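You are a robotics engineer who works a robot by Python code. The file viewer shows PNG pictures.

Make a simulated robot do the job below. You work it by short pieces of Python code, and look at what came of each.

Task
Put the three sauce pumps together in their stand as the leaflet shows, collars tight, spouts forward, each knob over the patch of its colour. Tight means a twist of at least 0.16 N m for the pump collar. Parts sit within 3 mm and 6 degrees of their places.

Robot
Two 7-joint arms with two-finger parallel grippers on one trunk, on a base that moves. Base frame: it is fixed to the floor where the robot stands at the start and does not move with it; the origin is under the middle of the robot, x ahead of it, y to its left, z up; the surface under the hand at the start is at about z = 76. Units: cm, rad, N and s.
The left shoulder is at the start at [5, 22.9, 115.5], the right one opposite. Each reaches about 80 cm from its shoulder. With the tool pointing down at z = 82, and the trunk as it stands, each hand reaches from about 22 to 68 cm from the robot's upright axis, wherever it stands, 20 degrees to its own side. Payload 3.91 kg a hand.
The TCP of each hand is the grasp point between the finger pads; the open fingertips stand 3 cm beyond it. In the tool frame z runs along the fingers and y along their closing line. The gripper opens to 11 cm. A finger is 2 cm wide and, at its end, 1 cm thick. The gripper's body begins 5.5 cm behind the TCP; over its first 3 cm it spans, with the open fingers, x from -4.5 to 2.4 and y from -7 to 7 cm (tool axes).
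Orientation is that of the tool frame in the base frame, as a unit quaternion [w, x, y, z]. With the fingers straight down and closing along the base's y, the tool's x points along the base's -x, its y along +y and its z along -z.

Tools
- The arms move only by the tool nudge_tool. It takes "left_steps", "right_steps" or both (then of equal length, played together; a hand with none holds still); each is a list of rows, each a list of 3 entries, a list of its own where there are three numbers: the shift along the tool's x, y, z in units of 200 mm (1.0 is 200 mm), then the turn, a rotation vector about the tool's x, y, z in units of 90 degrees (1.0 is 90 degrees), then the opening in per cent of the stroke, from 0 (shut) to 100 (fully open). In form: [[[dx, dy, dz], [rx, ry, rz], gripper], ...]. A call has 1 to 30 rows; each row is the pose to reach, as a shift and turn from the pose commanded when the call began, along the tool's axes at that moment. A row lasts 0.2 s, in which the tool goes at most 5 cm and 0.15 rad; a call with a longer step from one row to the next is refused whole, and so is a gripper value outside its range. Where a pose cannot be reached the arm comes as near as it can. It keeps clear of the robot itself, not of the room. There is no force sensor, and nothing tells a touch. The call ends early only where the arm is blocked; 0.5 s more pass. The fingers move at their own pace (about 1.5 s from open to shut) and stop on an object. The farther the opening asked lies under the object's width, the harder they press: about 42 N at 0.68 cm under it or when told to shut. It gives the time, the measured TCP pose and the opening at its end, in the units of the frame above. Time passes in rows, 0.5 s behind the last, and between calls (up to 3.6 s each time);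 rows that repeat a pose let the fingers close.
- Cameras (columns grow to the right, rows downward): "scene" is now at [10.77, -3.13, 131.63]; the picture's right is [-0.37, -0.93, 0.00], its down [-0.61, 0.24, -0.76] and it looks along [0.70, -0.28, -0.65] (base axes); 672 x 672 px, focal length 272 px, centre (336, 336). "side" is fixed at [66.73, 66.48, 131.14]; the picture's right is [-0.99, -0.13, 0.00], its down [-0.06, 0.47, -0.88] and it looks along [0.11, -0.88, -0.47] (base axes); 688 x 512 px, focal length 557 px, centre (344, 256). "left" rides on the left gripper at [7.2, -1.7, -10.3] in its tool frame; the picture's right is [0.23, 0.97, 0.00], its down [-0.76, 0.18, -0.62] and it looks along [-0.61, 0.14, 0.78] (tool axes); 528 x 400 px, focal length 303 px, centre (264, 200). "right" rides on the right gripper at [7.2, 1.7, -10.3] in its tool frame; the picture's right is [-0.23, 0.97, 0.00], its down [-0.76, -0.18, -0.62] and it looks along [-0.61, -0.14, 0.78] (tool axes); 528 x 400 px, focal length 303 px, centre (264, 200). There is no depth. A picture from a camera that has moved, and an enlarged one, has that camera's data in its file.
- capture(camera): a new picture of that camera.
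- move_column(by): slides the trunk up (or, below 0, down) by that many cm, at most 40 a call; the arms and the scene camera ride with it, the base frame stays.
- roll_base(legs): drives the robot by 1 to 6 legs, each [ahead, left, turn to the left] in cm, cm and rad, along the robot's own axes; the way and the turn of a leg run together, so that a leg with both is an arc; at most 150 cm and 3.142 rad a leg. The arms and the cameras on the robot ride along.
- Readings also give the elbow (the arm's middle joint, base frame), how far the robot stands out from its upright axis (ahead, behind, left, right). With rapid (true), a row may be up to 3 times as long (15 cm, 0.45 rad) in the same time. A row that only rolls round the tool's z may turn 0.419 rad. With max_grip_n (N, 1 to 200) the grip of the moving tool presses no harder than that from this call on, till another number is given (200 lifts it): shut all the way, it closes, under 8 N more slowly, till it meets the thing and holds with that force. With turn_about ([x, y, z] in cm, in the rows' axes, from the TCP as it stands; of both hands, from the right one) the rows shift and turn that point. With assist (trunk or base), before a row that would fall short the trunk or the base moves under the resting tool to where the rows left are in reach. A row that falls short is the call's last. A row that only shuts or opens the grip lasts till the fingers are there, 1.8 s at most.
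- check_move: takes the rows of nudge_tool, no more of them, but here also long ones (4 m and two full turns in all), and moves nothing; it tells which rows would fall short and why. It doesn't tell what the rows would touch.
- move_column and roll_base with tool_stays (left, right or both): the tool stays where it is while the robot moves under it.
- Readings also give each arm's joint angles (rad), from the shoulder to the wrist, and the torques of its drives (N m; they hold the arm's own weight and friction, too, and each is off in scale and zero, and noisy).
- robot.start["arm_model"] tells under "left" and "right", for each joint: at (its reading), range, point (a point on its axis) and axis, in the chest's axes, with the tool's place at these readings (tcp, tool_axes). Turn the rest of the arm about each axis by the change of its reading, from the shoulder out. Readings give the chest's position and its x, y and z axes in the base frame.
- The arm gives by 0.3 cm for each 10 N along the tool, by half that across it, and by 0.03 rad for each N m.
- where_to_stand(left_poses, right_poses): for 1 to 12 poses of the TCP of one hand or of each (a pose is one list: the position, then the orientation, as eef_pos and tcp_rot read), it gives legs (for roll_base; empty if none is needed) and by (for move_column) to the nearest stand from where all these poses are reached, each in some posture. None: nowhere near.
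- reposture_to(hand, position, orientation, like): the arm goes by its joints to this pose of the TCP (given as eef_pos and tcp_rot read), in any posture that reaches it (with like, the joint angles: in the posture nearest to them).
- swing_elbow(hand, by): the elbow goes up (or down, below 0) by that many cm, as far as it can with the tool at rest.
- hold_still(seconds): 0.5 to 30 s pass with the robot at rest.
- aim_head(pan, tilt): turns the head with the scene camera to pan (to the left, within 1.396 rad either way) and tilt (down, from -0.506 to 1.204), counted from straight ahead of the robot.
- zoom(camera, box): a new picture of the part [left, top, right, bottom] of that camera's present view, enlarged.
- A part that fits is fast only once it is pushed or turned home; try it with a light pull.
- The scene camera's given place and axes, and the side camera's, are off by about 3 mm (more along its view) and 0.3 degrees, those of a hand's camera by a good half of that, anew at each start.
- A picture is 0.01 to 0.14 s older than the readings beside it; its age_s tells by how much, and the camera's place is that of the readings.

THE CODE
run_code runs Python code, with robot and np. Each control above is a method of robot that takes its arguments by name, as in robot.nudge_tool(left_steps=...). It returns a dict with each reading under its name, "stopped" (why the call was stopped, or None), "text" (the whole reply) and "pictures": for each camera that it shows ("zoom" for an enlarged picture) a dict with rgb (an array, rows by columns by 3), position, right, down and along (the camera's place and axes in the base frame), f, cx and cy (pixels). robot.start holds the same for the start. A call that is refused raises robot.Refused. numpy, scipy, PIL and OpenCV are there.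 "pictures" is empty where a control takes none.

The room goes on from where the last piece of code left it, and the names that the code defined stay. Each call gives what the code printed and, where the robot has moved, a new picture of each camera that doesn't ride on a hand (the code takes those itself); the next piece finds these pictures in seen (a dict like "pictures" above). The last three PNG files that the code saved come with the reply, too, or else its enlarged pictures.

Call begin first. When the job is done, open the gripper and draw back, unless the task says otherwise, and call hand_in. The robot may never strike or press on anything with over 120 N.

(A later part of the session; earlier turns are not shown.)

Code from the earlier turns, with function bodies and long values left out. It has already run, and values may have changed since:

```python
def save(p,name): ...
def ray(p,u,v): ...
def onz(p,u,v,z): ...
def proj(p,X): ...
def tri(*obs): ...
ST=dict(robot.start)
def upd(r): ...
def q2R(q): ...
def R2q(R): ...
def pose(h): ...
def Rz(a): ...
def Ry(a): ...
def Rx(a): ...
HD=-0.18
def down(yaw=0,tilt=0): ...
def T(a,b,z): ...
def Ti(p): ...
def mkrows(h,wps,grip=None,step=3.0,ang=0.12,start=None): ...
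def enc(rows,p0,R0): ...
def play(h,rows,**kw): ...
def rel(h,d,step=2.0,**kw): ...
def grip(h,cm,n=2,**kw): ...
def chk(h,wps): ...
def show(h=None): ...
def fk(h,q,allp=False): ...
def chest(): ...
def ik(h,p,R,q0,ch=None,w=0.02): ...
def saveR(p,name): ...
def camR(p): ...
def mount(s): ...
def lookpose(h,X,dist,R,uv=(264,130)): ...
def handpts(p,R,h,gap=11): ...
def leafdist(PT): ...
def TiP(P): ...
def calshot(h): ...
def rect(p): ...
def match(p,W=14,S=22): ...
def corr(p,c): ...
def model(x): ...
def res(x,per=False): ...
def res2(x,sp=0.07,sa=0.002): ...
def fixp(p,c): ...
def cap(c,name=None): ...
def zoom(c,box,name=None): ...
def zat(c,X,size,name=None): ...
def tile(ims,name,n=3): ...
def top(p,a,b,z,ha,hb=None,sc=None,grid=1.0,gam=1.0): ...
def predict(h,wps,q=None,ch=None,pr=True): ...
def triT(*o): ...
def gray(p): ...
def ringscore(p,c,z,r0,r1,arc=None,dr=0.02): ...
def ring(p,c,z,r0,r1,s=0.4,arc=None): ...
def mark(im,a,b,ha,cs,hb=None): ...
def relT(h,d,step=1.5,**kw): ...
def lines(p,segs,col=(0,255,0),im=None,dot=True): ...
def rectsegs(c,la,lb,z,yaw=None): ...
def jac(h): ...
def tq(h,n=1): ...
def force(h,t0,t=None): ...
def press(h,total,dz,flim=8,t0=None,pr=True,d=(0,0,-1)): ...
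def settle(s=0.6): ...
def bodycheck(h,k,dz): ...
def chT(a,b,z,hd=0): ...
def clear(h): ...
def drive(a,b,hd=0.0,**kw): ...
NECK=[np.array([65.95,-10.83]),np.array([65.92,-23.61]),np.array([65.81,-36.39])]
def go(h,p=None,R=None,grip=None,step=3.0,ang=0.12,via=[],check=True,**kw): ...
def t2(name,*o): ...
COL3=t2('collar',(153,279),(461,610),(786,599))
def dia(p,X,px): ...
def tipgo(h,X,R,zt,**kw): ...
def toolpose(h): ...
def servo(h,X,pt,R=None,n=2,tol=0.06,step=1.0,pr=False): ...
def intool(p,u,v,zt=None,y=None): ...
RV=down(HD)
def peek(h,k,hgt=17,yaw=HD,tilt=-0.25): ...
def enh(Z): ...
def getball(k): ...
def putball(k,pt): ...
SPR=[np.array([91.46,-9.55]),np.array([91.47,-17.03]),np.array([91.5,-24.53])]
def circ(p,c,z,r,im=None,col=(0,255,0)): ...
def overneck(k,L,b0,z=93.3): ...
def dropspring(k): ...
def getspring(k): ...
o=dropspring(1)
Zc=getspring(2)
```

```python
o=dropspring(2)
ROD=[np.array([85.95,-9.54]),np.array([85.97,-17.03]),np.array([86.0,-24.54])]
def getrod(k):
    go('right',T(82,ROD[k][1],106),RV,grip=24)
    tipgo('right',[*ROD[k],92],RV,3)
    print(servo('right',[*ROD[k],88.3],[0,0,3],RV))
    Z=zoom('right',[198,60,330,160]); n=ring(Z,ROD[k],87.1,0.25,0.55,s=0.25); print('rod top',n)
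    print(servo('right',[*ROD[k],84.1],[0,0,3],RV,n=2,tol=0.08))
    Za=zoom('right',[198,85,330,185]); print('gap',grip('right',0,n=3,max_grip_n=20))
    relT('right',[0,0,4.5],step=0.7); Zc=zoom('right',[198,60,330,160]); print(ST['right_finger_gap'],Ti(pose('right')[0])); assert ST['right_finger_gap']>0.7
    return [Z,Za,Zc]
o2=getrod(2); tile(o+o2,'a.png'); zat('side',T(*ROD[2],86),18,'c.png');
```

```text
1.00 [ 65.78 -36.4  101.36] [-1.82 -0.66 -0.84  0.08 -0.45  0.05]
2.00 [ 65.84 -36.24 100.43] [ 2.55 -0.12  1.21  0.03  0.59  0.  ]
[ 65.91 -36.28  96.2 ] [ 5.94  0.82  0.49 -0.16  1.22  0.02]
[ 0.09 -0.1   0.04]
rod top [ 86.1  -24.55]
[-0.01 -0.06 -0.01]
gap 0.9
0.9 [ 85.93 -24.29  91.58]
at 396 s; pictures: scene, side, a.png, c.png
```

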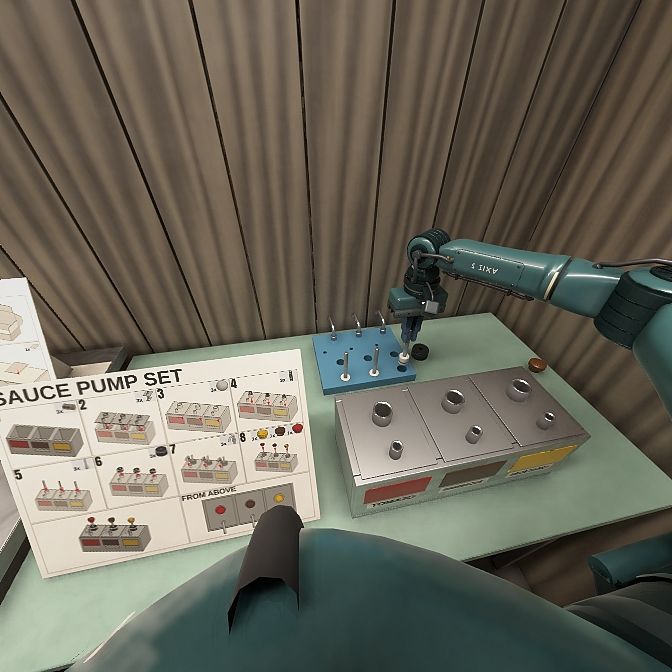

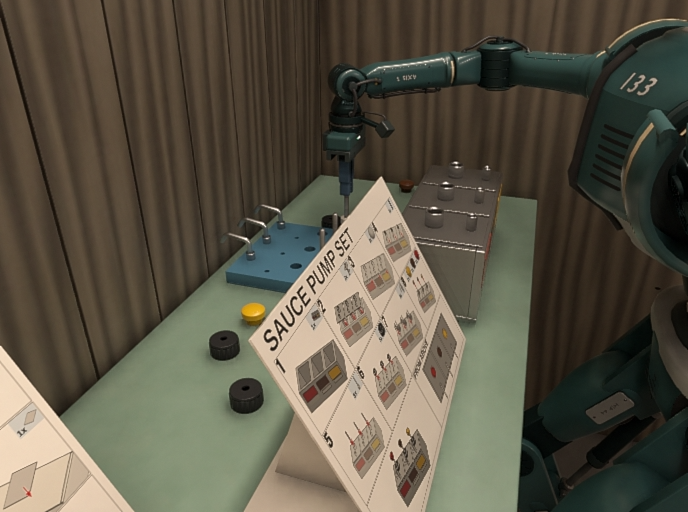

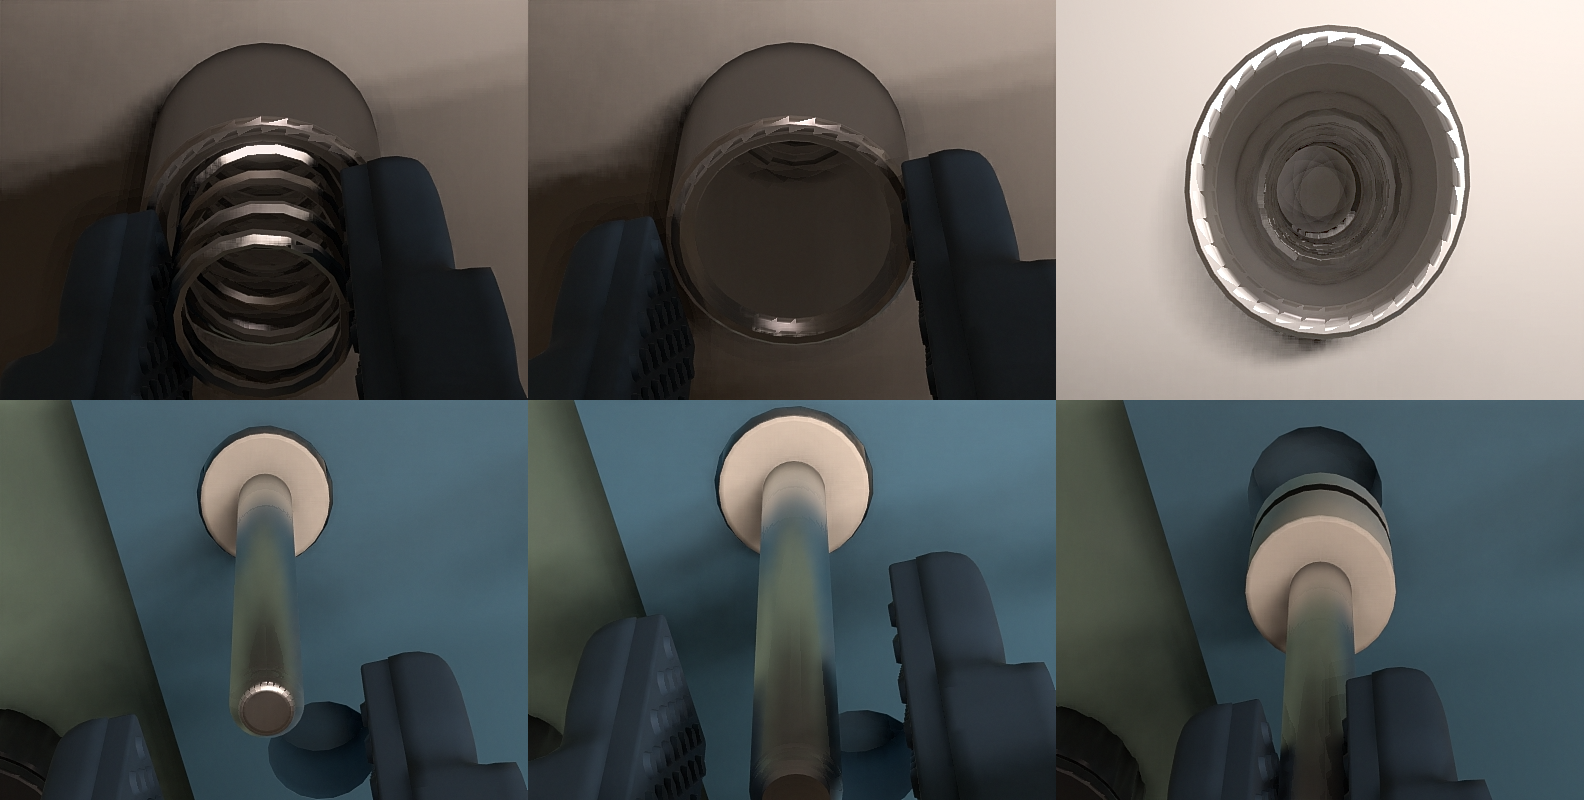

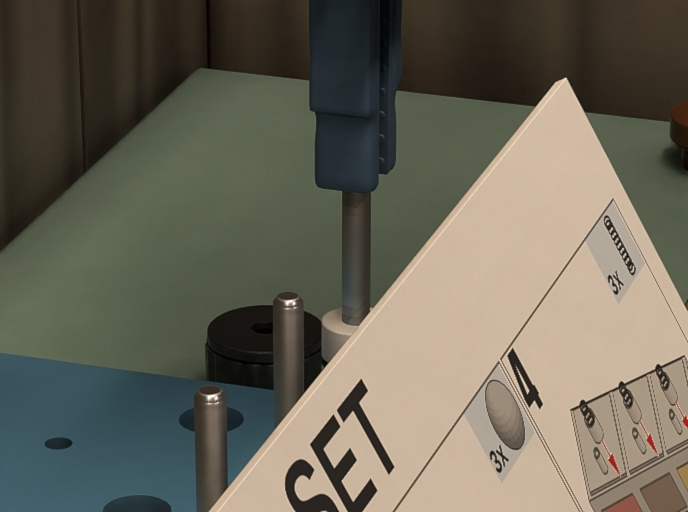

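```python
def pistonover(k,z=93.3,L=10.6,via=True):
    if via:
        p,R=pose('right'); go('right',[p[0],p[1],95+L],RV,step=2.5)
        go('right',T(76,NECK[k][1],95+L),RV,step=2.5)
        go('right',T(*NECK[k],95+L),RV,step=2.5)
        print(servo('right',[*NECK[k],z],[0,0,L],RV,n=3,tol=0.07))
    settle()
    Z=zat('right',T(*NECK[k],93.5),6); n=ring(Z,NECK[k],92.8,1.25,1.75,s=0.25,arc=(np.pi*.55,np.pi*1.45)); tp,tR=Z['tool']; c=Ti(tp+tR@[0,0,8.52])
    m=ring(Z,c,c[2],1.0,1.3,s=0.3,arc=(np.pi*.3,np.pi*1.7)); print('neck',n,'piston top',m,'nominal',c,'d',n-m)
    tile([circ(Z,m,c[2],1.17,circ(Z,n,92.8,1.6),(255,0,255)),mark(top(Z,*NECK[k],92.8,2.2),*NECK[k],2.2,[(n,1.6),(n,1.17)])],'a.png'); tile([zat('side',T(*NECK[k],94),10),zat('scene',T(*NECK[k],94),10)],'b.png')
    return n-m
d=pistonover(2); show('right')
```

```text
[ 0.01 -0.09 -0.1 ]
neck [ 65.77 -36.35] piston top [ 65.46 -36.34] nominal [ 65.83 -36.49  95.28] d [ 0.31 -0.01]
right p [ 58.34 -47.67 103.85] T [ 65.93 -36.46 103.85] yaw -0.188 z-axis [-0.01  0.01 -1.  ] gap 0.9 q [1.686, 1.484, -1.4, 2.025, -1.428, 1.824, -2.567] elbow T [ 40.35 -50.49 114.89]
base [30.93, -2.42, -0.169] chest [30.49, -2.29, 114.18] out [48.0, 29.5, 49.6, 59.7] t 403.6
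at 404 s; pictures: scene, side, a.png, b.png
```

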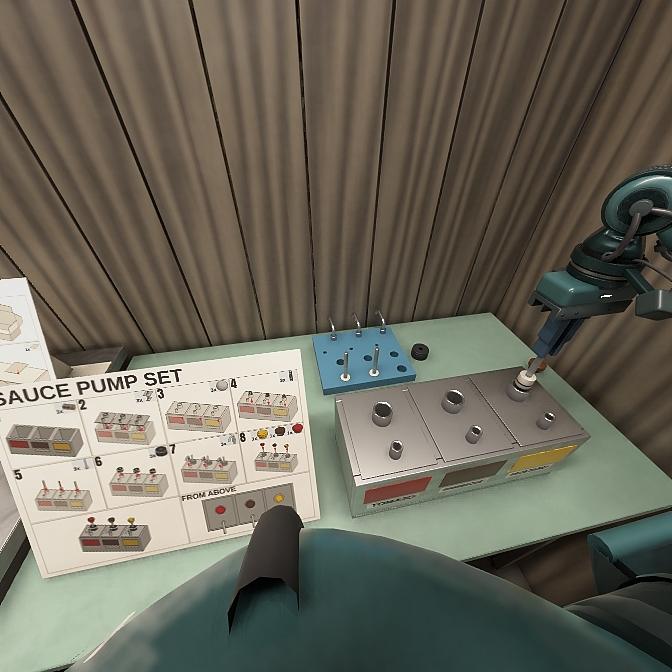

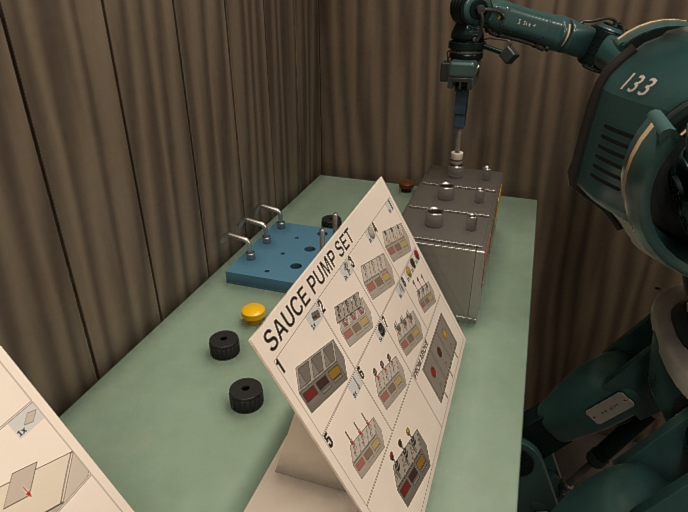

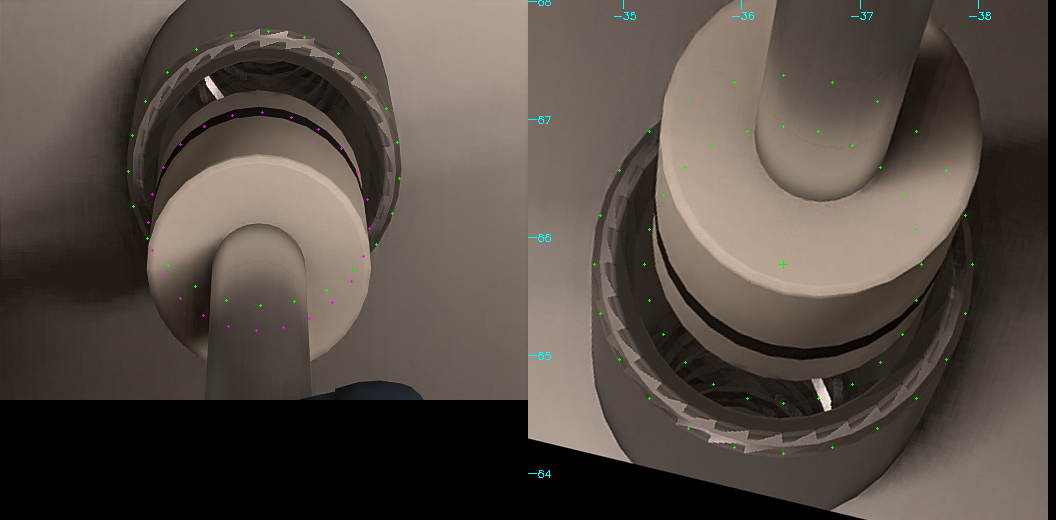

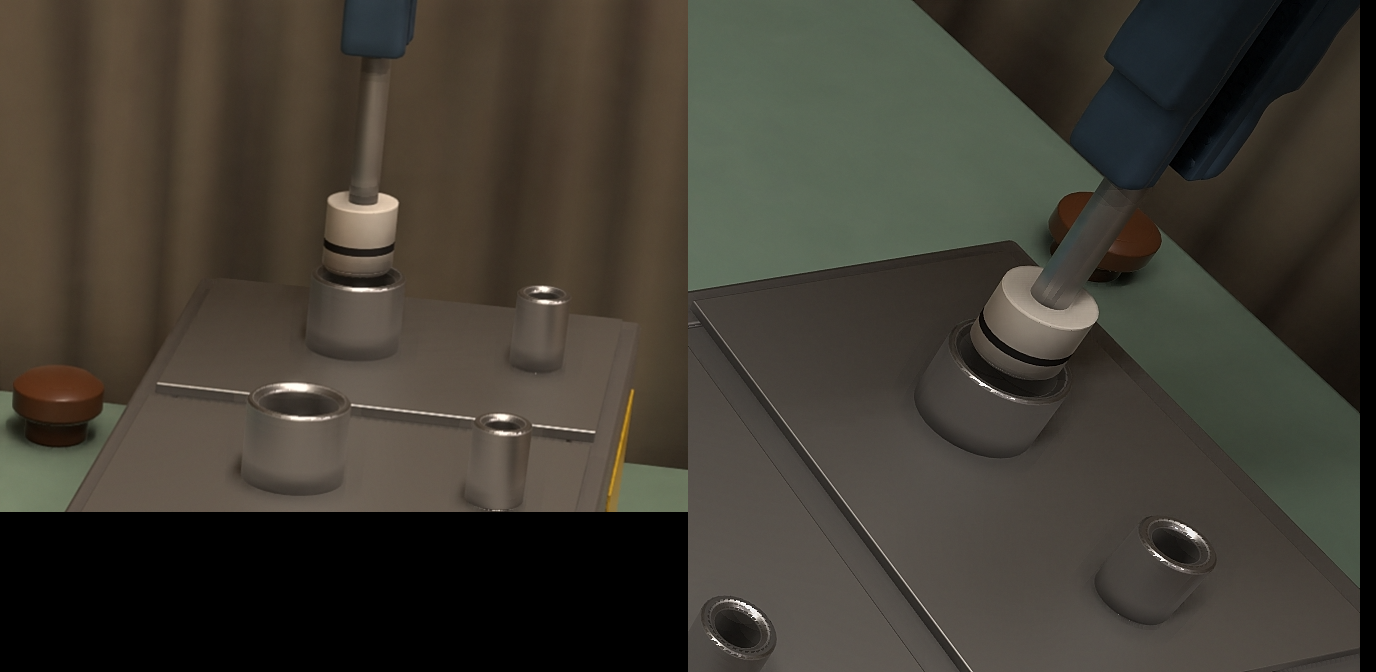

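```python
relT('right',[-0.02,0.09,0.0]); t0=tq('right',2)
d,F=press('right',2.0,0.5,flim=5,t0=t0)
if d>1.9 and F[2]<5: d,F=press('right',3.5,0.5,flim=4,t0=t0)
tile([zat('side',T(*NECK[2],96),10),zoom('right',[198,60,330,160])],'b.png')
```

```text
0.50 [ 65.89 -36.3  103.3 ] [-1.26  0.44 -0.25 -0.09 -0.26 -0.03]
1.00 [ 65.88 -36.33 102.72] [ 2.81  1.34  1.24 -0.25  0.66 -0.04]
1.50 [ 65.84 -36.29 102.38] [ 2.95  1.46  0.52 -0.24  0.62 -0.05]
2.00 [ 65.97 -36.33 101.83] [ 4.08  1.4   1.03 -0.23  0.85 -0.03]
0.50 [ 65.84 -36.23 101.39] [ 4.15  1.57  1.89 -0.26  0.92 -0.03]
1.00 [ 65.87 -36.28 100.88] [ 4.07  2.4  -1.36 -0.45  0.64 -0.05]
1.50 [ 65.9  -36.31 100.44] [ 2.03 -1.38  1.65 -0.06  0.54  0.  ]
2.00 [ 65.91 -36.29  99.83] [ 5.3   1.64  2.24 -0.4   1.12 -0.05]
2.50 [ 65.72 -36.3   99.28] [ 5.68  2.14  1.38 -0.44  1.13 -0.04]
3.00 [ 65.69 -36.28  99.25] [ 2.14  1.15 13.13 -0.37  0.82 -0.03]
at 410 s; pictures: scene, side, b.png
```

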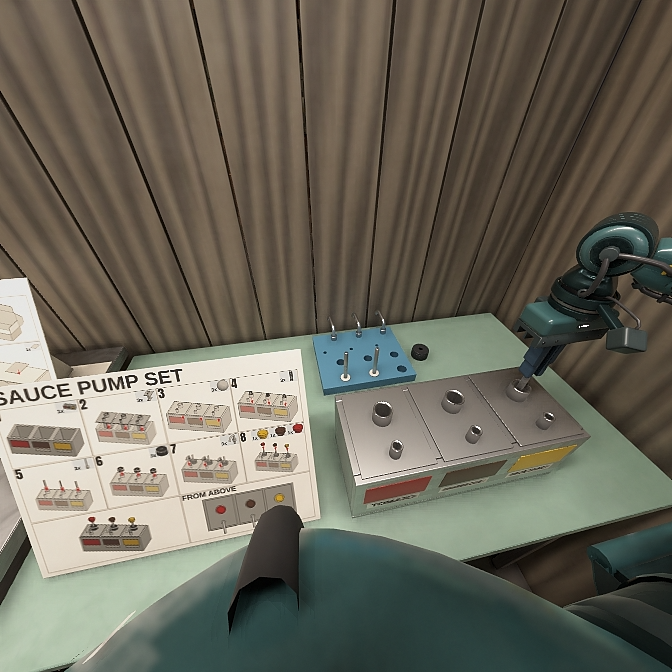

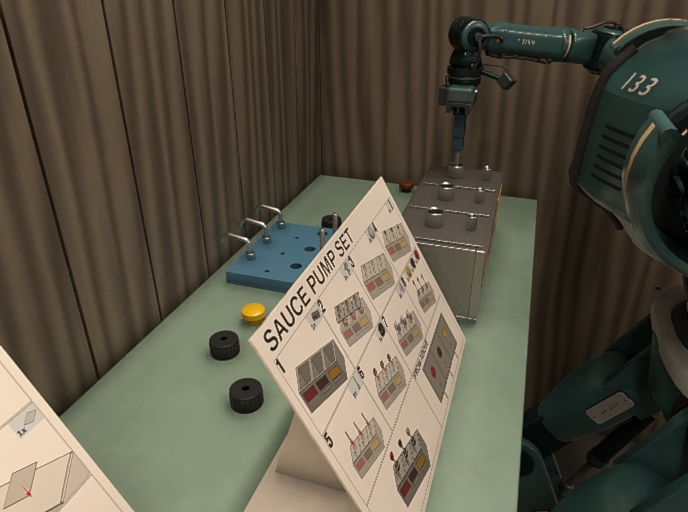

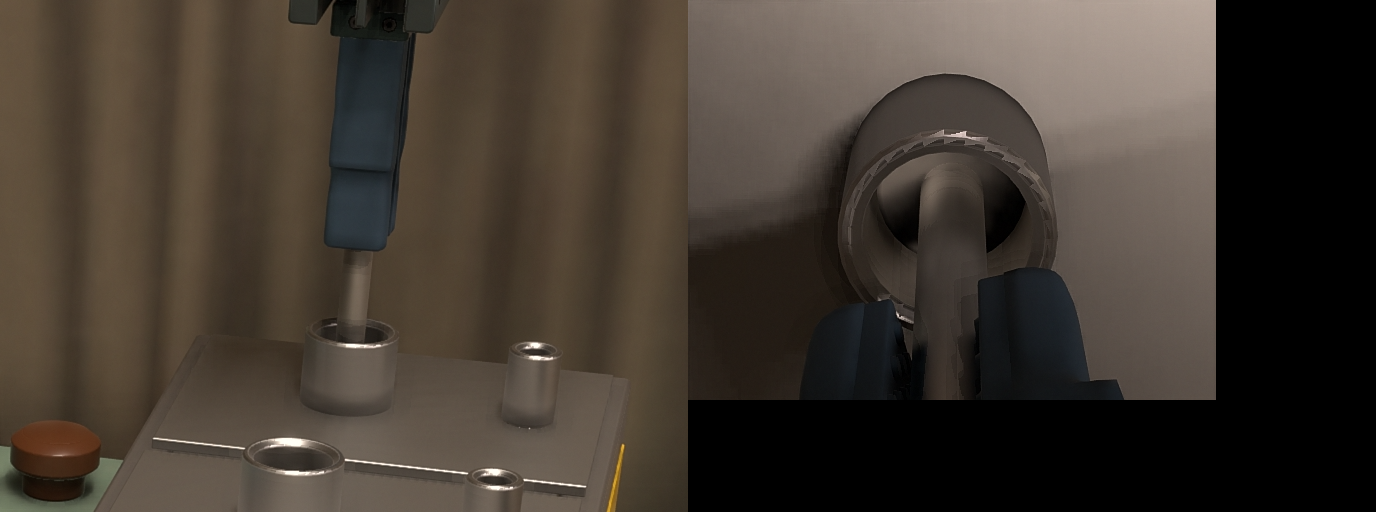

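```python
def letgo_rod():
    relT('right',[0,0,0.33]); grip('right',2.6,n=3); relT('right',[0,0,7.5],step=1.5)
letgo_rod(); Sa=zat('side',T(*NECK[2],96),10)
o2=getrod(1)
def pistonover(k,z=93.3,L=10.6,via=True):
    if via:
        p,R=pose('right'); go('right',[p[0],p[1],95+L],RV,step=2.5)
        go('right',T(76,NECK[k][1],95+L),RV,step=2.5)
        go('right',T(*NECK[k],95+L),RV,step=2.5)
        print(servo('right',[*NECK[k],z],[0,0,L],RV,n=3,tol=0.07))
    settle()
    Z=zat('right',T(*NECK[k],93.5),6); n=ring(Z,NECK[k],92.8,1.25,1.75,s=0.25,arc=(np.pi*.55,np.pi*1.45)); tp,tR=Z['tool']; c=Ti(tp+tR@[0,0,8.45])
    m=ring(Z,c,c[2],1.05,1.25,s=0.15,arc=(np.pi*.2,np.pi*1.8)); print('neck',n,'piston top',m,'nominal',c,'d',n-m)
    tile([circ(Z,m,c[2],1.17,circ(Z,n,92.8,1.6),(255,0,255)),mark(top(Z,*NECK[k],92.8,2.2),*NECK[k],2.2,[(n,1.6),(n,1.17)])],'a.png'); tile([zat('side',T(*NECK[k],94),10),zat('scene',T(*NECK[k],94),10)],'b.png')
    return n-m
d=pistonover(1)
```

```text
[0.02 0.03 0.05]
rod top [ 86.04 -16.98]
[-0.05 -0.01 -0.05]
gap 0.9
0.9 [ 86.05 -16.96  91.59]
[-0.06 -0.04 -0.05]
neck [ 66.12 -23.66] piston top [ 65.94 -23.62] nominal [ 65.86 -23.66  95.4 ] d [ 0.18 -0.04]
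at 430 s; pictures: scene, side, a.png, b.png
```

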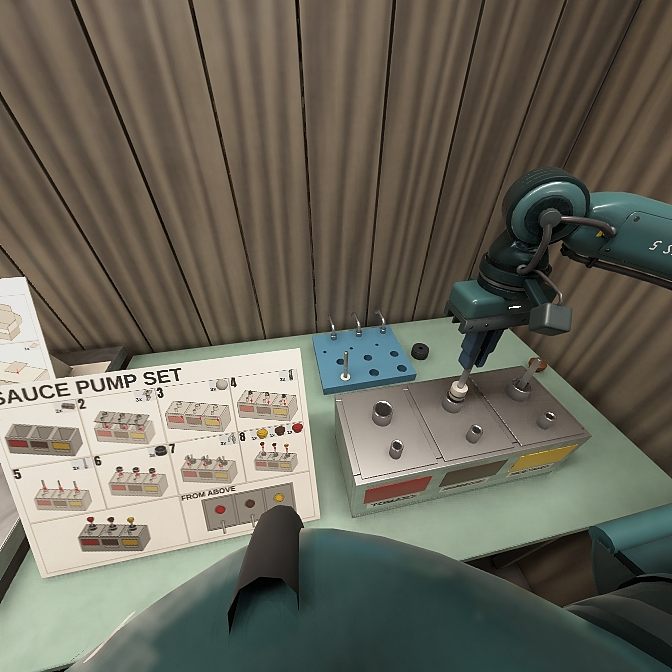

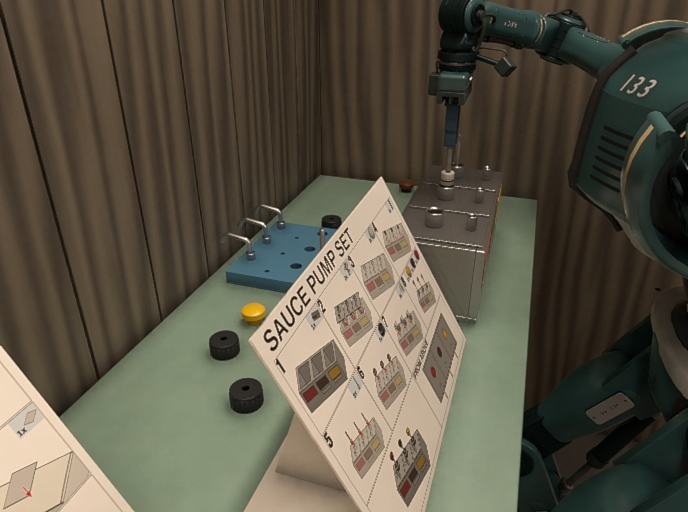

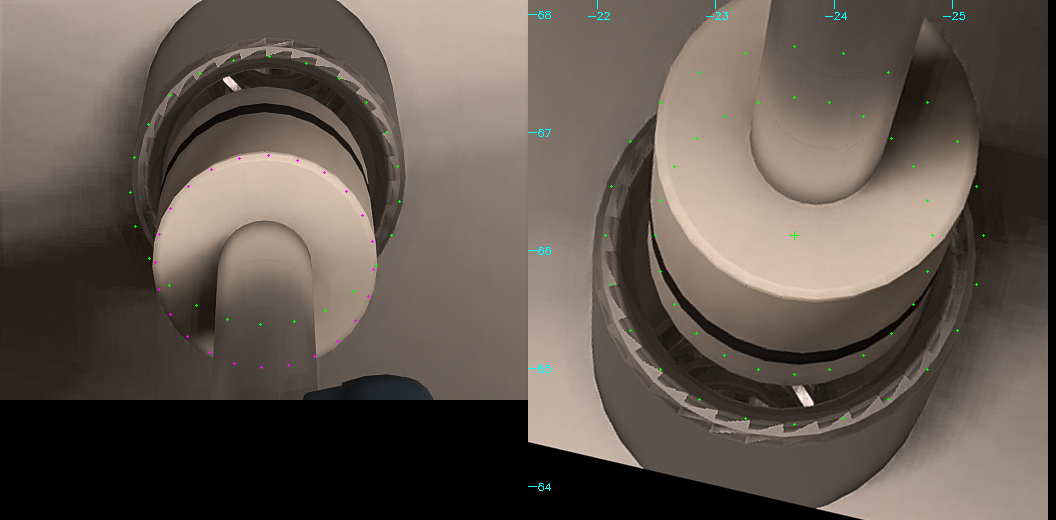

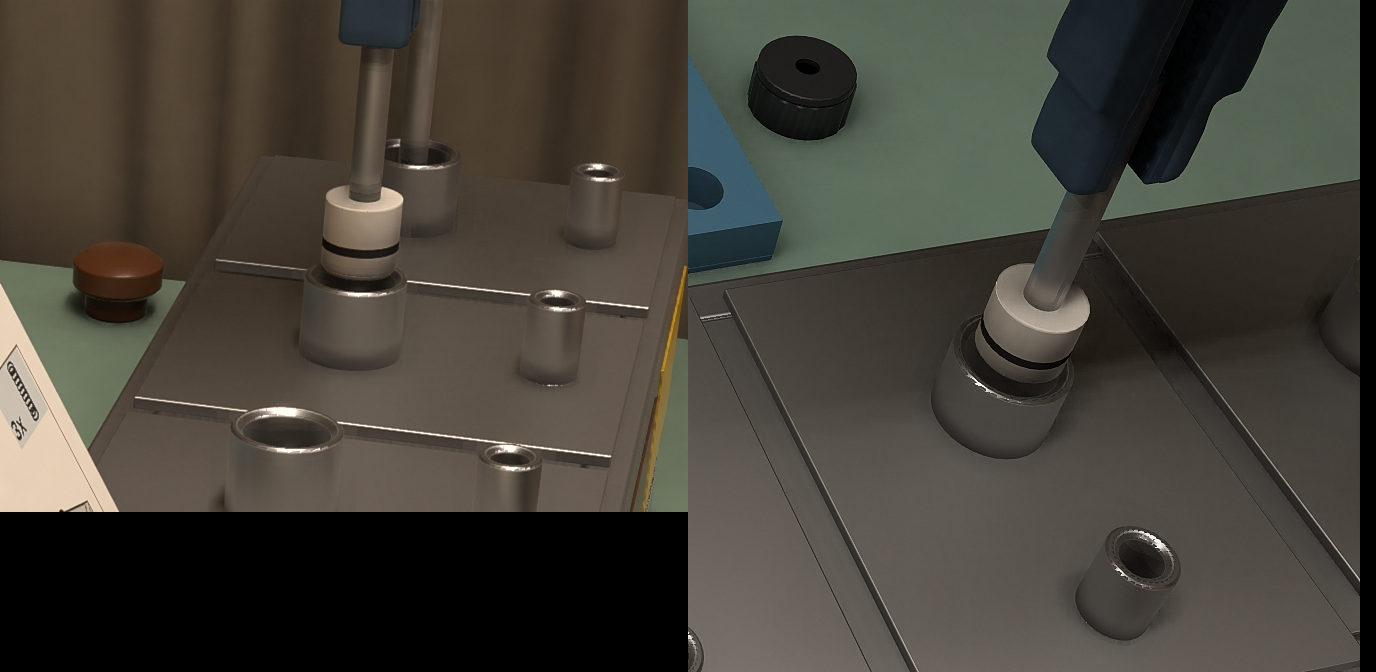

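```python
def putrod():
    t0=tq('right',2); d,F=press('right',2.0,0.5,flim=6,t0=t0,pr=False); print(d,F); assert d>1.9 and F[2]<6
    relT('right',[0,0,-1.9],step=0.7)
    d,F=press('right',1.5,0.25,flim=5,t0=t0); z=pose('right')[0][2]; assert 99.0<z<99.6
    relT('right',[0,0,0.2]); grip('right',2.6,n=3); relT('right',[0,0,7.5],step=1.5)
relT('right',[0.04,0.04,0.0]); putrod()
o2=getrod(0); d=pistonover(0)
```

```text
2.0 [ 2.89  1.63  1.5  -0.33  0.64 -0.03]
0.25 [ 65.91 -23.56  99.89] [ 3.75  2.3   2.05 -0.48  0.8  -0.01]
0.50 [ 65.93 -23.53  99.5 ] [ 4.05  2.03  1.96 -0.4   0.84 -0.  ]
0.75 [ 65.95 -23.54  99.19] [ 4.48  2.43  2.16 -0.5   0.95 -0.01]
1.00 [ 65.94 -23.55  99.18] [ 4.36  1.76  6.99 -0.5   0.97 -0.02]
[ 0.   -0.04  0.09]
rod top [86.03 -9.46]
[-0.02  0.02  0.02]
gap 0.94
0.94 [85.98 -9.6  91.82]
[-0.06  0.03 -0.06]
neck [ 65.91 -10.8 ] piston top [ 65.92 -10.76] nominal [ 65.94 -10.81  95.42] d [-0.01 -0.04]
at 455 s; pictures: scene, side, a.png, b.png
```

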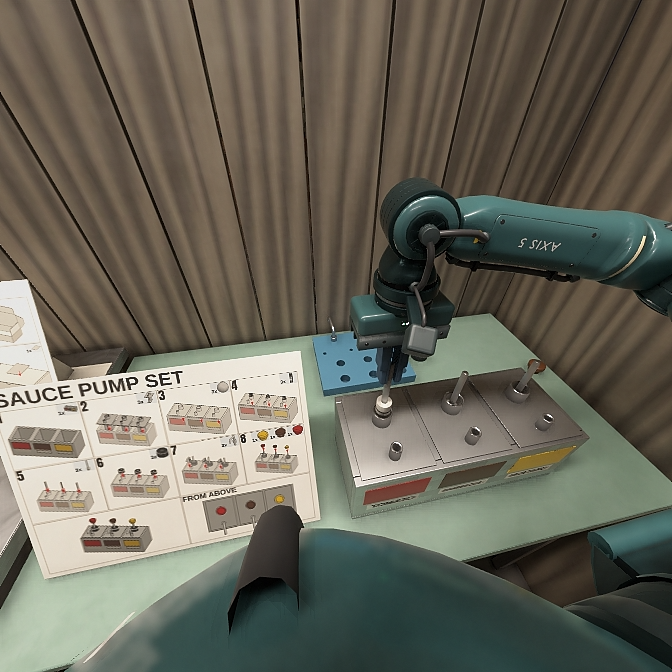

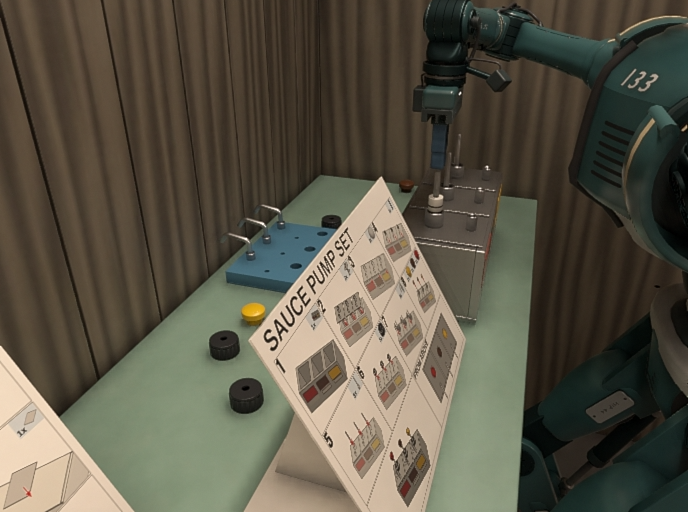

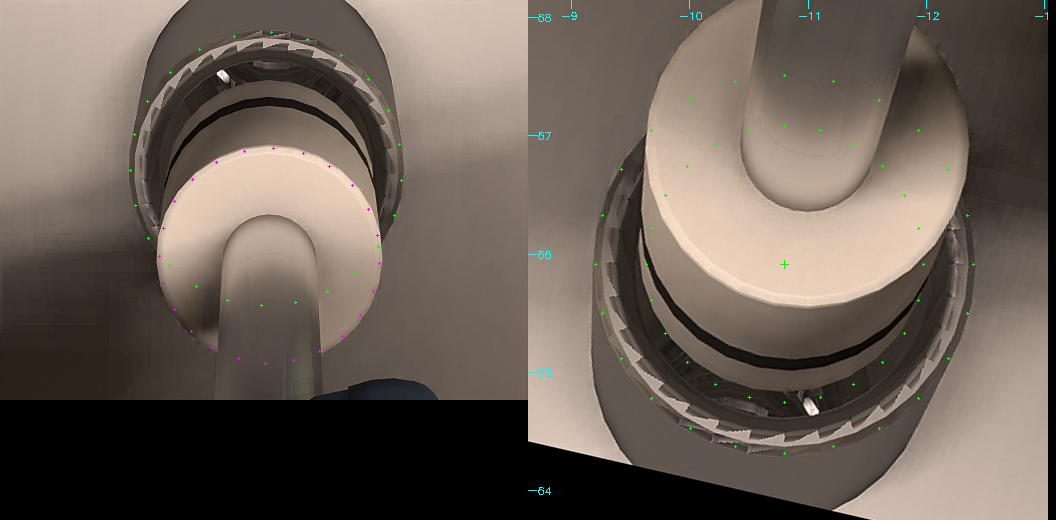

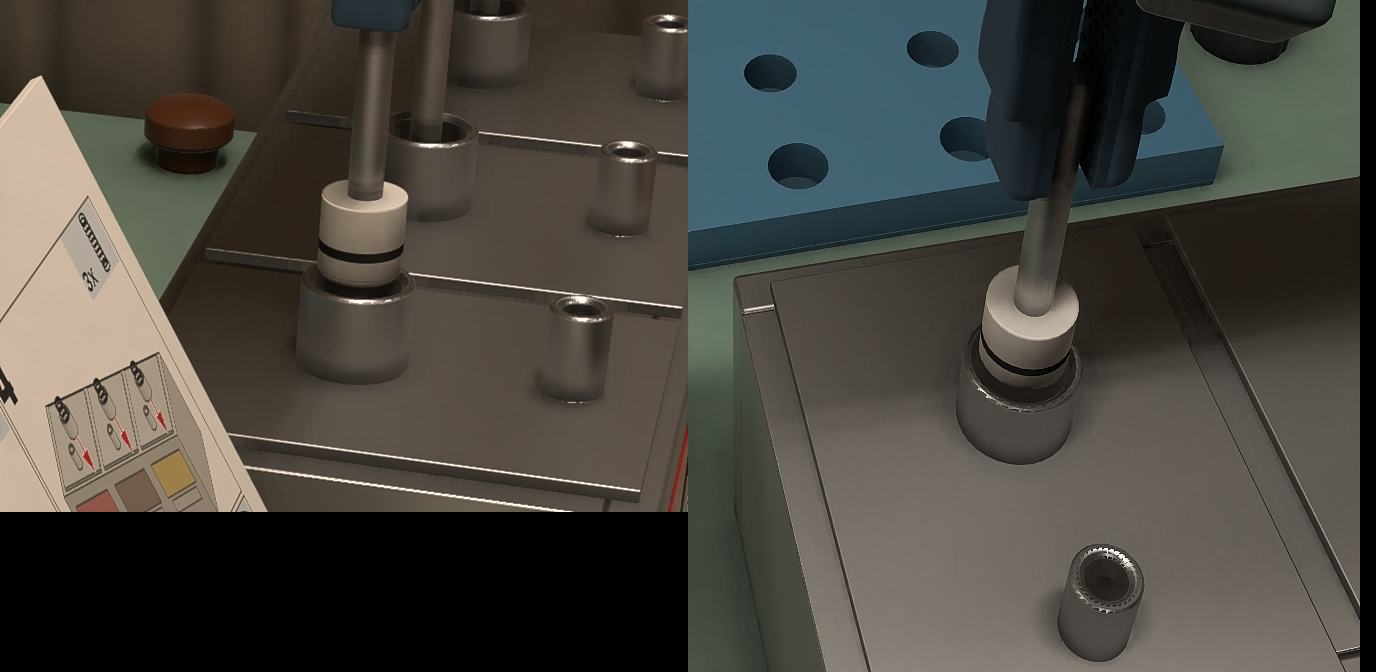

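```python
relT('right',[0.03,-0.03,0.0]); putrod()
RT=[[],[],[]]; ims=[]
for P,yaw in [((62,-17,110),0),((64,-29,110),-0.3),((68,-19,110),-1.5),((70,-27,110),-2.8)]:
    go('right',T(*P),down(HD+yaw),grip=100); settle(); f=cap('right')
    for k in range(3):
        u,v=proj(f,T(*NECK[k],99.2))
        if 150<u<385 and 25<v<215:
            z=zat('right',T(*NECK[k],97),7); x=ring(z,NECK[k],99.2,0.25,0.52,s=0.4); RT[k].append(x); ims.append(mark(top(z,*NECK[k],99.2,1.2,sc=130),*NECK[k],1.2,[(x,.45)]))
print(RT); tile(ims,'a.png',4)
zoom('side',[400,120,520,240],'b.png');
```

```text
2.0 [ 0.58 -0.85  0.75  0.13  0.16  0.03]
0.25 [ 66.2  -10.96  99.61] [ 3.52  3.55  1.28 -0.72  0.71 -0.04]
0.50 [ 66.18 -10.81  99.42] [ 3.59  3.42  1.18 -0.67  0.73  0.01]
0.75 [ 66.11 -10.71  99.33] [ 4.16  3.5   4.45 -0.79  0.83  0.01]
1.00 [ 66.09 -10.71  99.32] [ 2.35  1.44  9.74 -0.46  0.6  -0.02]
[[array([ 66.21, -10.8 ])], [array([ 66.13, -23.59]), array([ 66.  , -23.47]), array([ 65.81, -23.79]), array([ 65.77, -23.6 ])], [array([ 65.88, -36.33]), array([ 65.64, -36.46])]]
at 474 s; pictures: scene, side, a.png, b.png
```

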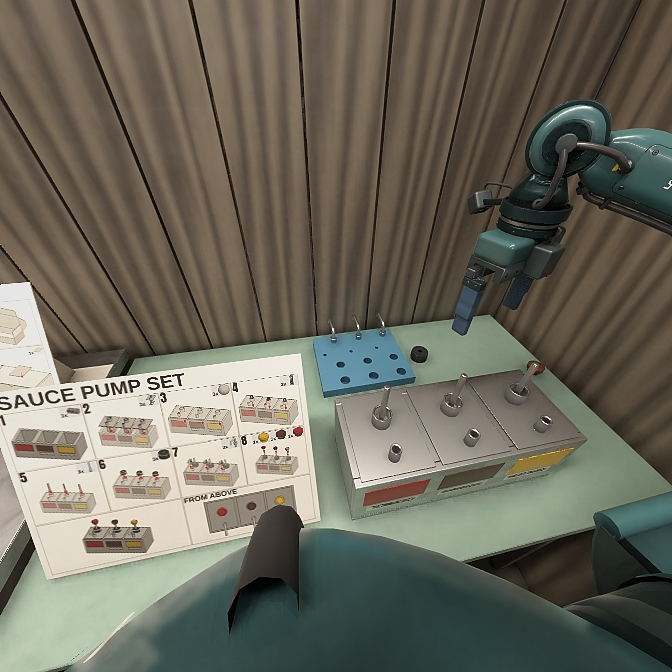

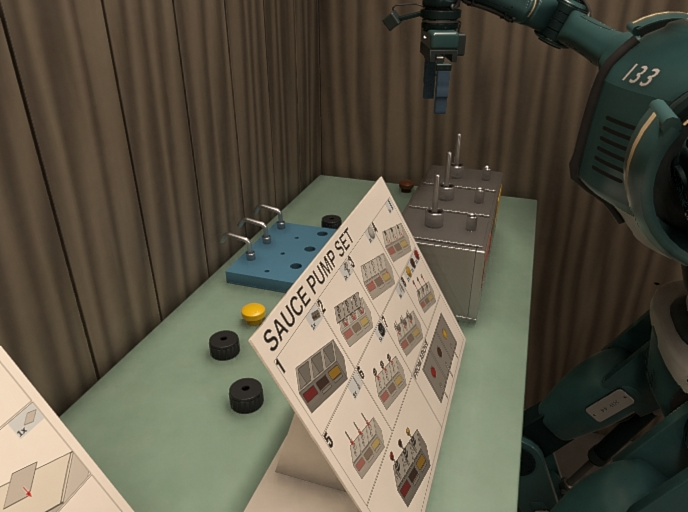

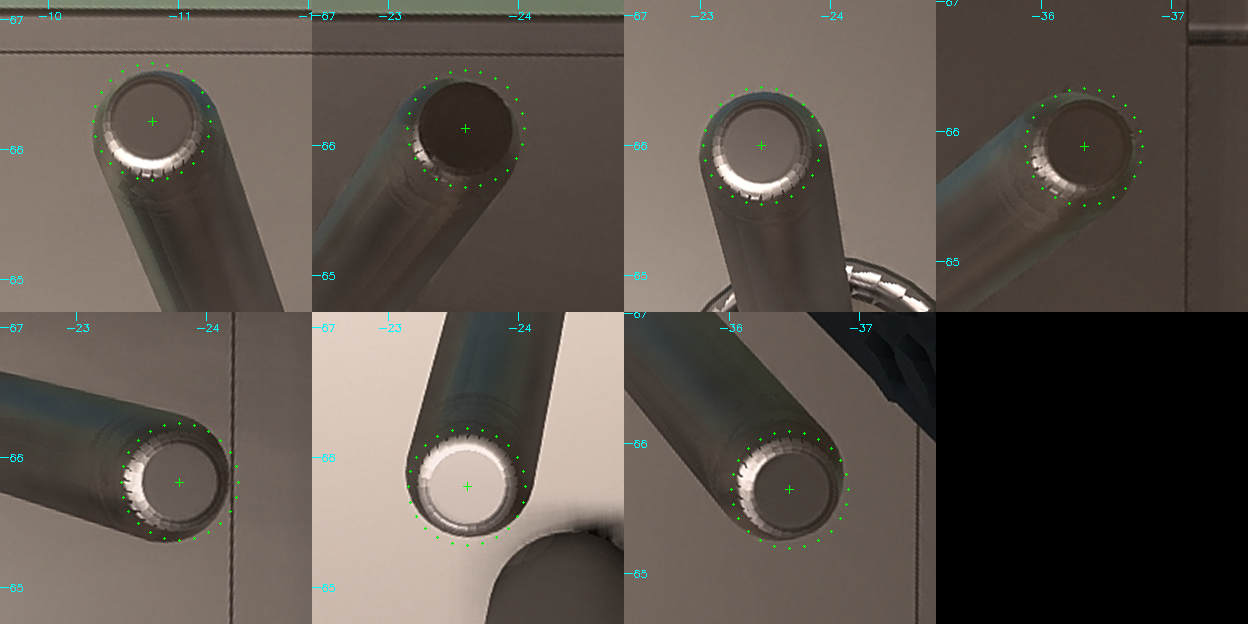

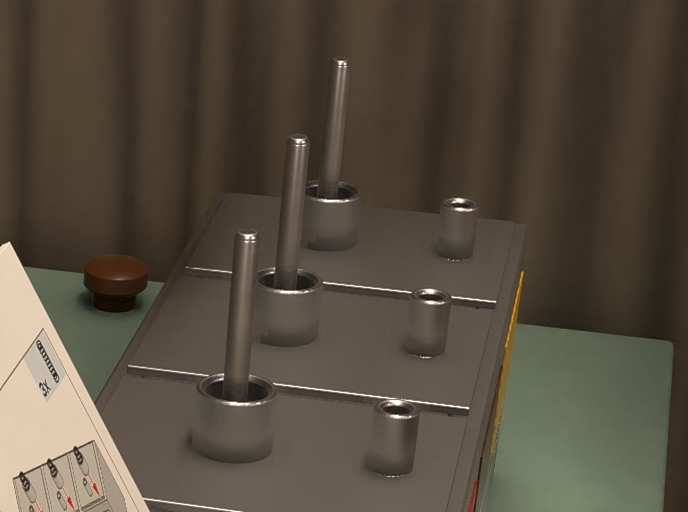

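```python
RODTOP=[np.array([66.05,-10.84]),np.array([65.92,-23.62]),np.array([65.77,-36.37])]; RODZ=99.45
OBZ=[99.5]*3; OBR=[0.5]*3
def armspheres(h,q,ch=None):
    c,Rc=ch or chest(); pts=c+fk(h,q,True)[2]@Rc.T
    A=np.vstack([np.linspace(pts[1],pts[3],7)[:-1],pts[3:4],np.linspace(pts[3],pts[5],9)[1:-1],pts[5:6],pts[6:7]])
    r=np.r_[[7,6.5,6,6,6,6.5],8.5,[7,6,5.5,5,5,5,5],6.5,5.5]
    return TiP(A),r
def room(h,q=None,ch=None):
    A,r=armspheres(h,ST[h+'_joint angles'] if q is None else q,ch)
    rod=min((np.sqrt(np.maximum(0,np.linalg.norm(A[:,:2]-NECK[k],axis=1)-OBR[k])**2+np.maximum(0,A[:,2]-OBZ[k])**2)-r).min() for k in range(3))
    return np.array([rod,(leafdist(A)-r).min(),(A[:,1]-r).min()+68])
def clear(h): print(h,'room rods/leaflet/wall',room(h),'hand-leaflet %.1f'%leafdist(TiP(handpts(*pose(h),h,ST[h+'_finger_gap']))).min())
def stance(h,P,R,bs,zs,q3s=(-1.7,-2.0,-2.3),a=30.8,q7=None):
    out=[]
    for b in bs:
        for z in zs:
            for q3 in q3s:
                ch=chT(a-0.3,b,z); q0=np.array([1.5,.3,q3,.8,-1.4+(-q3-1.7),1.3,-1.5 if q7 is None else q7])
                q,e,el=ik(h,P,R,q0,ch)
                if e<0.02 and q[3]>0.35 and q[1]>-0.33: out.append((room(h,q,ch).min(),b,z,q,room(h,q,ch),Ti(el)))
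    out.sort(key=lambda o:-o[0])
    for o in out[:6]: print('b',o[1],'z',o[2],'q',o[3],'room',o[4],'elbow',o[5])
    return out
stance('right',T(92.22,-32.73,80.25),down(HD-0.3),[-12,-8,-4,0,3],[112,115,118,121]);
```

```text
b -12 z 118 q [ 1.42  0.17 -2.27  0.55 -0.99  1.09 -2.56] room [ 4.37 32.59 20.78] elbow [ 65.79 -38.72 112.24]
b -8 z 118 q [ 1.42  0.24 -2.26  0.55 -0.99  1.09 -2.63] room [ 4.27 31.29 22.65] elbow [ 65.45 -36.85 112.27]
b -12 z 115 q [ 1.51  0.22 -2.26  0.67 -1.02  1.11 -2.5 ] room [ 4.23 33.06 19.31] elbow [ 65.94 -40.19 111.79]
b -4 z 118 q [ 1.41  0.29 -2.26  0.51 -0.97  1.1  -2.72] room [ 4.04 28.97 25.08] elbow [ 65.03 -34.42 111.94]
b 0 z 118 q [ 1.38  0.32 -2.25  0.41 -0.93  1.13 -2.84] room [ 4.02 25.78 28.3 ] elbow [ 64.62 -31.2  111.05]
b -8 z 115 q [ 1.51  0.29 -2.26  0.67 -1.02  1.1  -2.57] room [ 3.91 32.32 21.18] elbow [ 65.5  -38.32 111.82]
at 474 s; pictures: none, as the robot has not moved
```

```python
go('right',T(78,-30,110),down(HD-1.5)); go('right',T(84,-31,104),down(HD-0.8),grip=65)
drive(30.5,0); upd(robot.move_column(by=1.5))
r=upd(robot.swing_elbow(hand='right',by=6)); show('right'); clear('right')
RC=down(HD-0.8)
go('right',T(92.2,-32.7,92),RC); clear('right'); show('right')
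go('right',T(92.2,-32.7,86),RC,step=1.5); clear('right'); settle()
Z=zat('right',T(*COL3),9); c=ring(Z,COL3,78.46,0.4,0.75); c2=ring(Z,COL3,78.46,2.0,2.4); print(c,c2)
tile([Z,mark(top(Z,*COL3,3,gam=.5),*COL3[:2],3,[(c,.53),(c,2.25)])],'a.png')
```

```text
at [30.27  0.31  0.  ] -0.008000000000000007
right p [ 75.68 -49.28 105.61] T [ 83.28 -34.93 105.61] yaw -0.994 z-axis [ 0.01 -0.   -1.  ] gap 7.14 q [2.026, 0.85, -2.046, 1.351, -1.262, 1.515, -1.911] elbow T [ 54.82 -45.1  125.35]
base [29.84, -5.13, -0.188] chest [29.62, -5.44, 116.71] out [58.9, 29.5, 49.9, 51.9] t 482.0
right room rods/leaflet/wall [20.29 35.47 14.3 ] hand-leaflet 29.2
right room rods/leaflet/wall [ 9.59 32.57 23.28] hand-leaflet 28.5
right p [ 84.88 -48.53  92.03] T [ 92.2  -32.55  92.03] yaw -0.976 z-axis [-0.  0. -1.] gap 7.14 q [1.627, 0.494, -2.019, 0.745, -1.216, 1.332, -2.155] elbow T [ 63.32 -36.22 117.38]
base [29.84, -5.13, -0.188] chest [29.62, -5.42, 116.74] out [67.9, 29.5, 49.9, 42.7] t 483.6
right room rods/leaflet/wall [ 6.1  30.5  24.36] hand-leaflet 28.6
[ 92.17 -32.69] [ 92.15 -32.66]
at 486 s; pictures: scene, side, a.png
```

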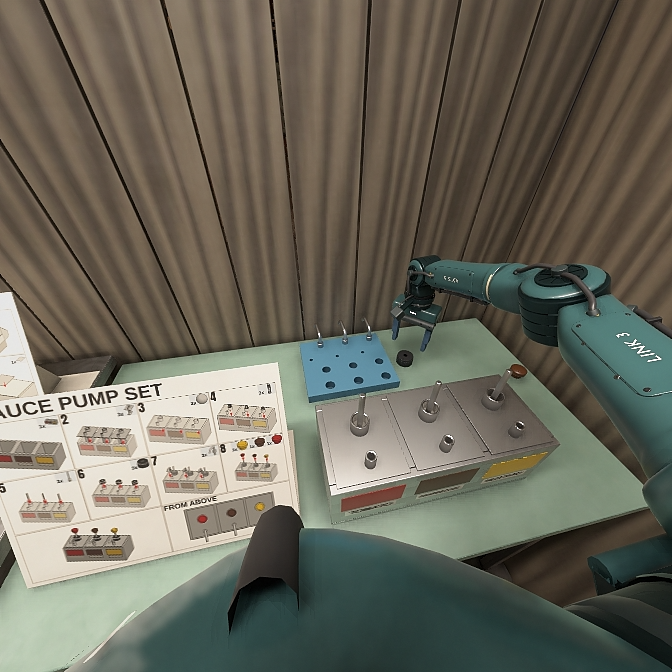

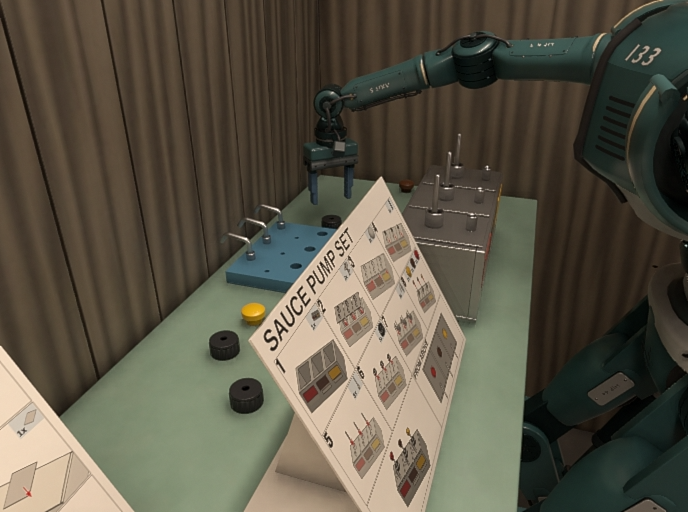

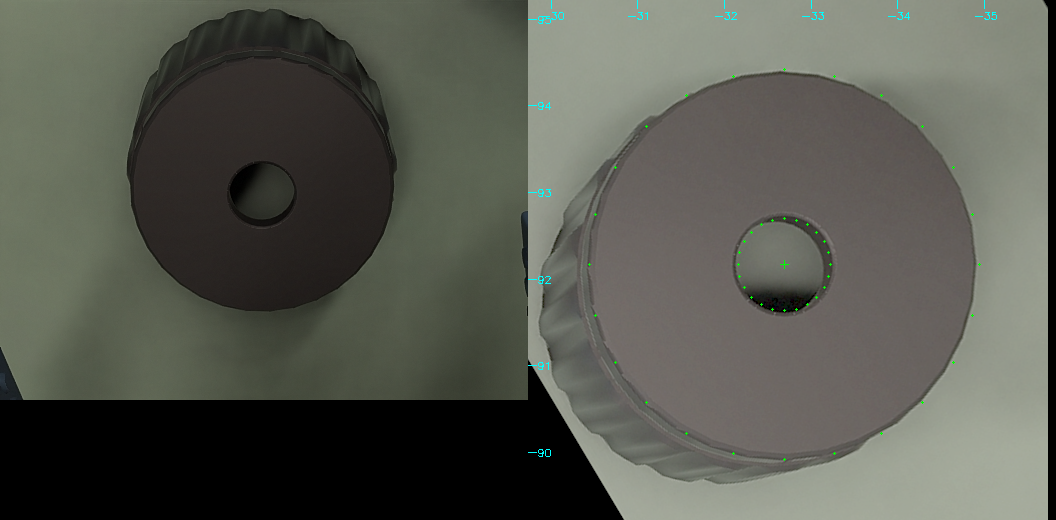

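```python
r=upd(robot.swing_elbow(hand='right',by=1.5)); clear('right')
grip('right',6.0,n=2)
CO=np.array([92.18,-32.69])
print(servo('right',[*CO,79.5],[0,0,3],RC)); clear('right')
Z=zat('right',T(*CO,78.46),9); c=ring(Z,CO,78.46,0.4,0.75); print(c,Ti(Z['tool'][0]))
print(servo('right',[*(CO+c)/2,77.25],[0,0,3],RC,n=2)); clear('right'); show('right')
Za=zoom('right',[176,70,352,203])
print('gap',grip('right',0,n=3,max_grip_n=15)); Zb=zoom('right',[176,70,352,203])
relT('right',[-0.5,0,4],step=1); Zc=zoom('right',[176,70,352,203]); print(ST['right_finger_gap'])
tile([Za,Zb,Zc],'a.png')
```

```text
right room rods/leaflet/wall [ 7.23 30.21 24.94] hand-leaflet 28.8
[ 0.01 -0.05  0.03]
right room rods/leaflet/wall [ 4.7  27.96 26.43] hand-leaflet 29.4
[ 92.27 -32.7 ] [ 92.19 -32.74  82.53]
[0.01 0.03 0.07]
right room rods/leaflet/wall [ 3.11 25.92 28.03] hand-leaflet 29.9
right p [ 84.96 -48.58  80.22] T [ 92.28 -32.58  80.22] yaw -0.978 z-axis [ 0.  0. -1.] gap 5.97 q [1.381, 0.326, -2.135, 0.405, -1.049, 1.169, -2.325] elbow T [ 64.16 -31.08 110.23]
base [29.84, -5.13, -0.188] chest [29.74, -5.48, 116.84] out [67.9, 29.5, 49.9, 38.3] t 490.5
gap 4.6
4.6
at 494 s; pictures: scene, side, a.png
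```

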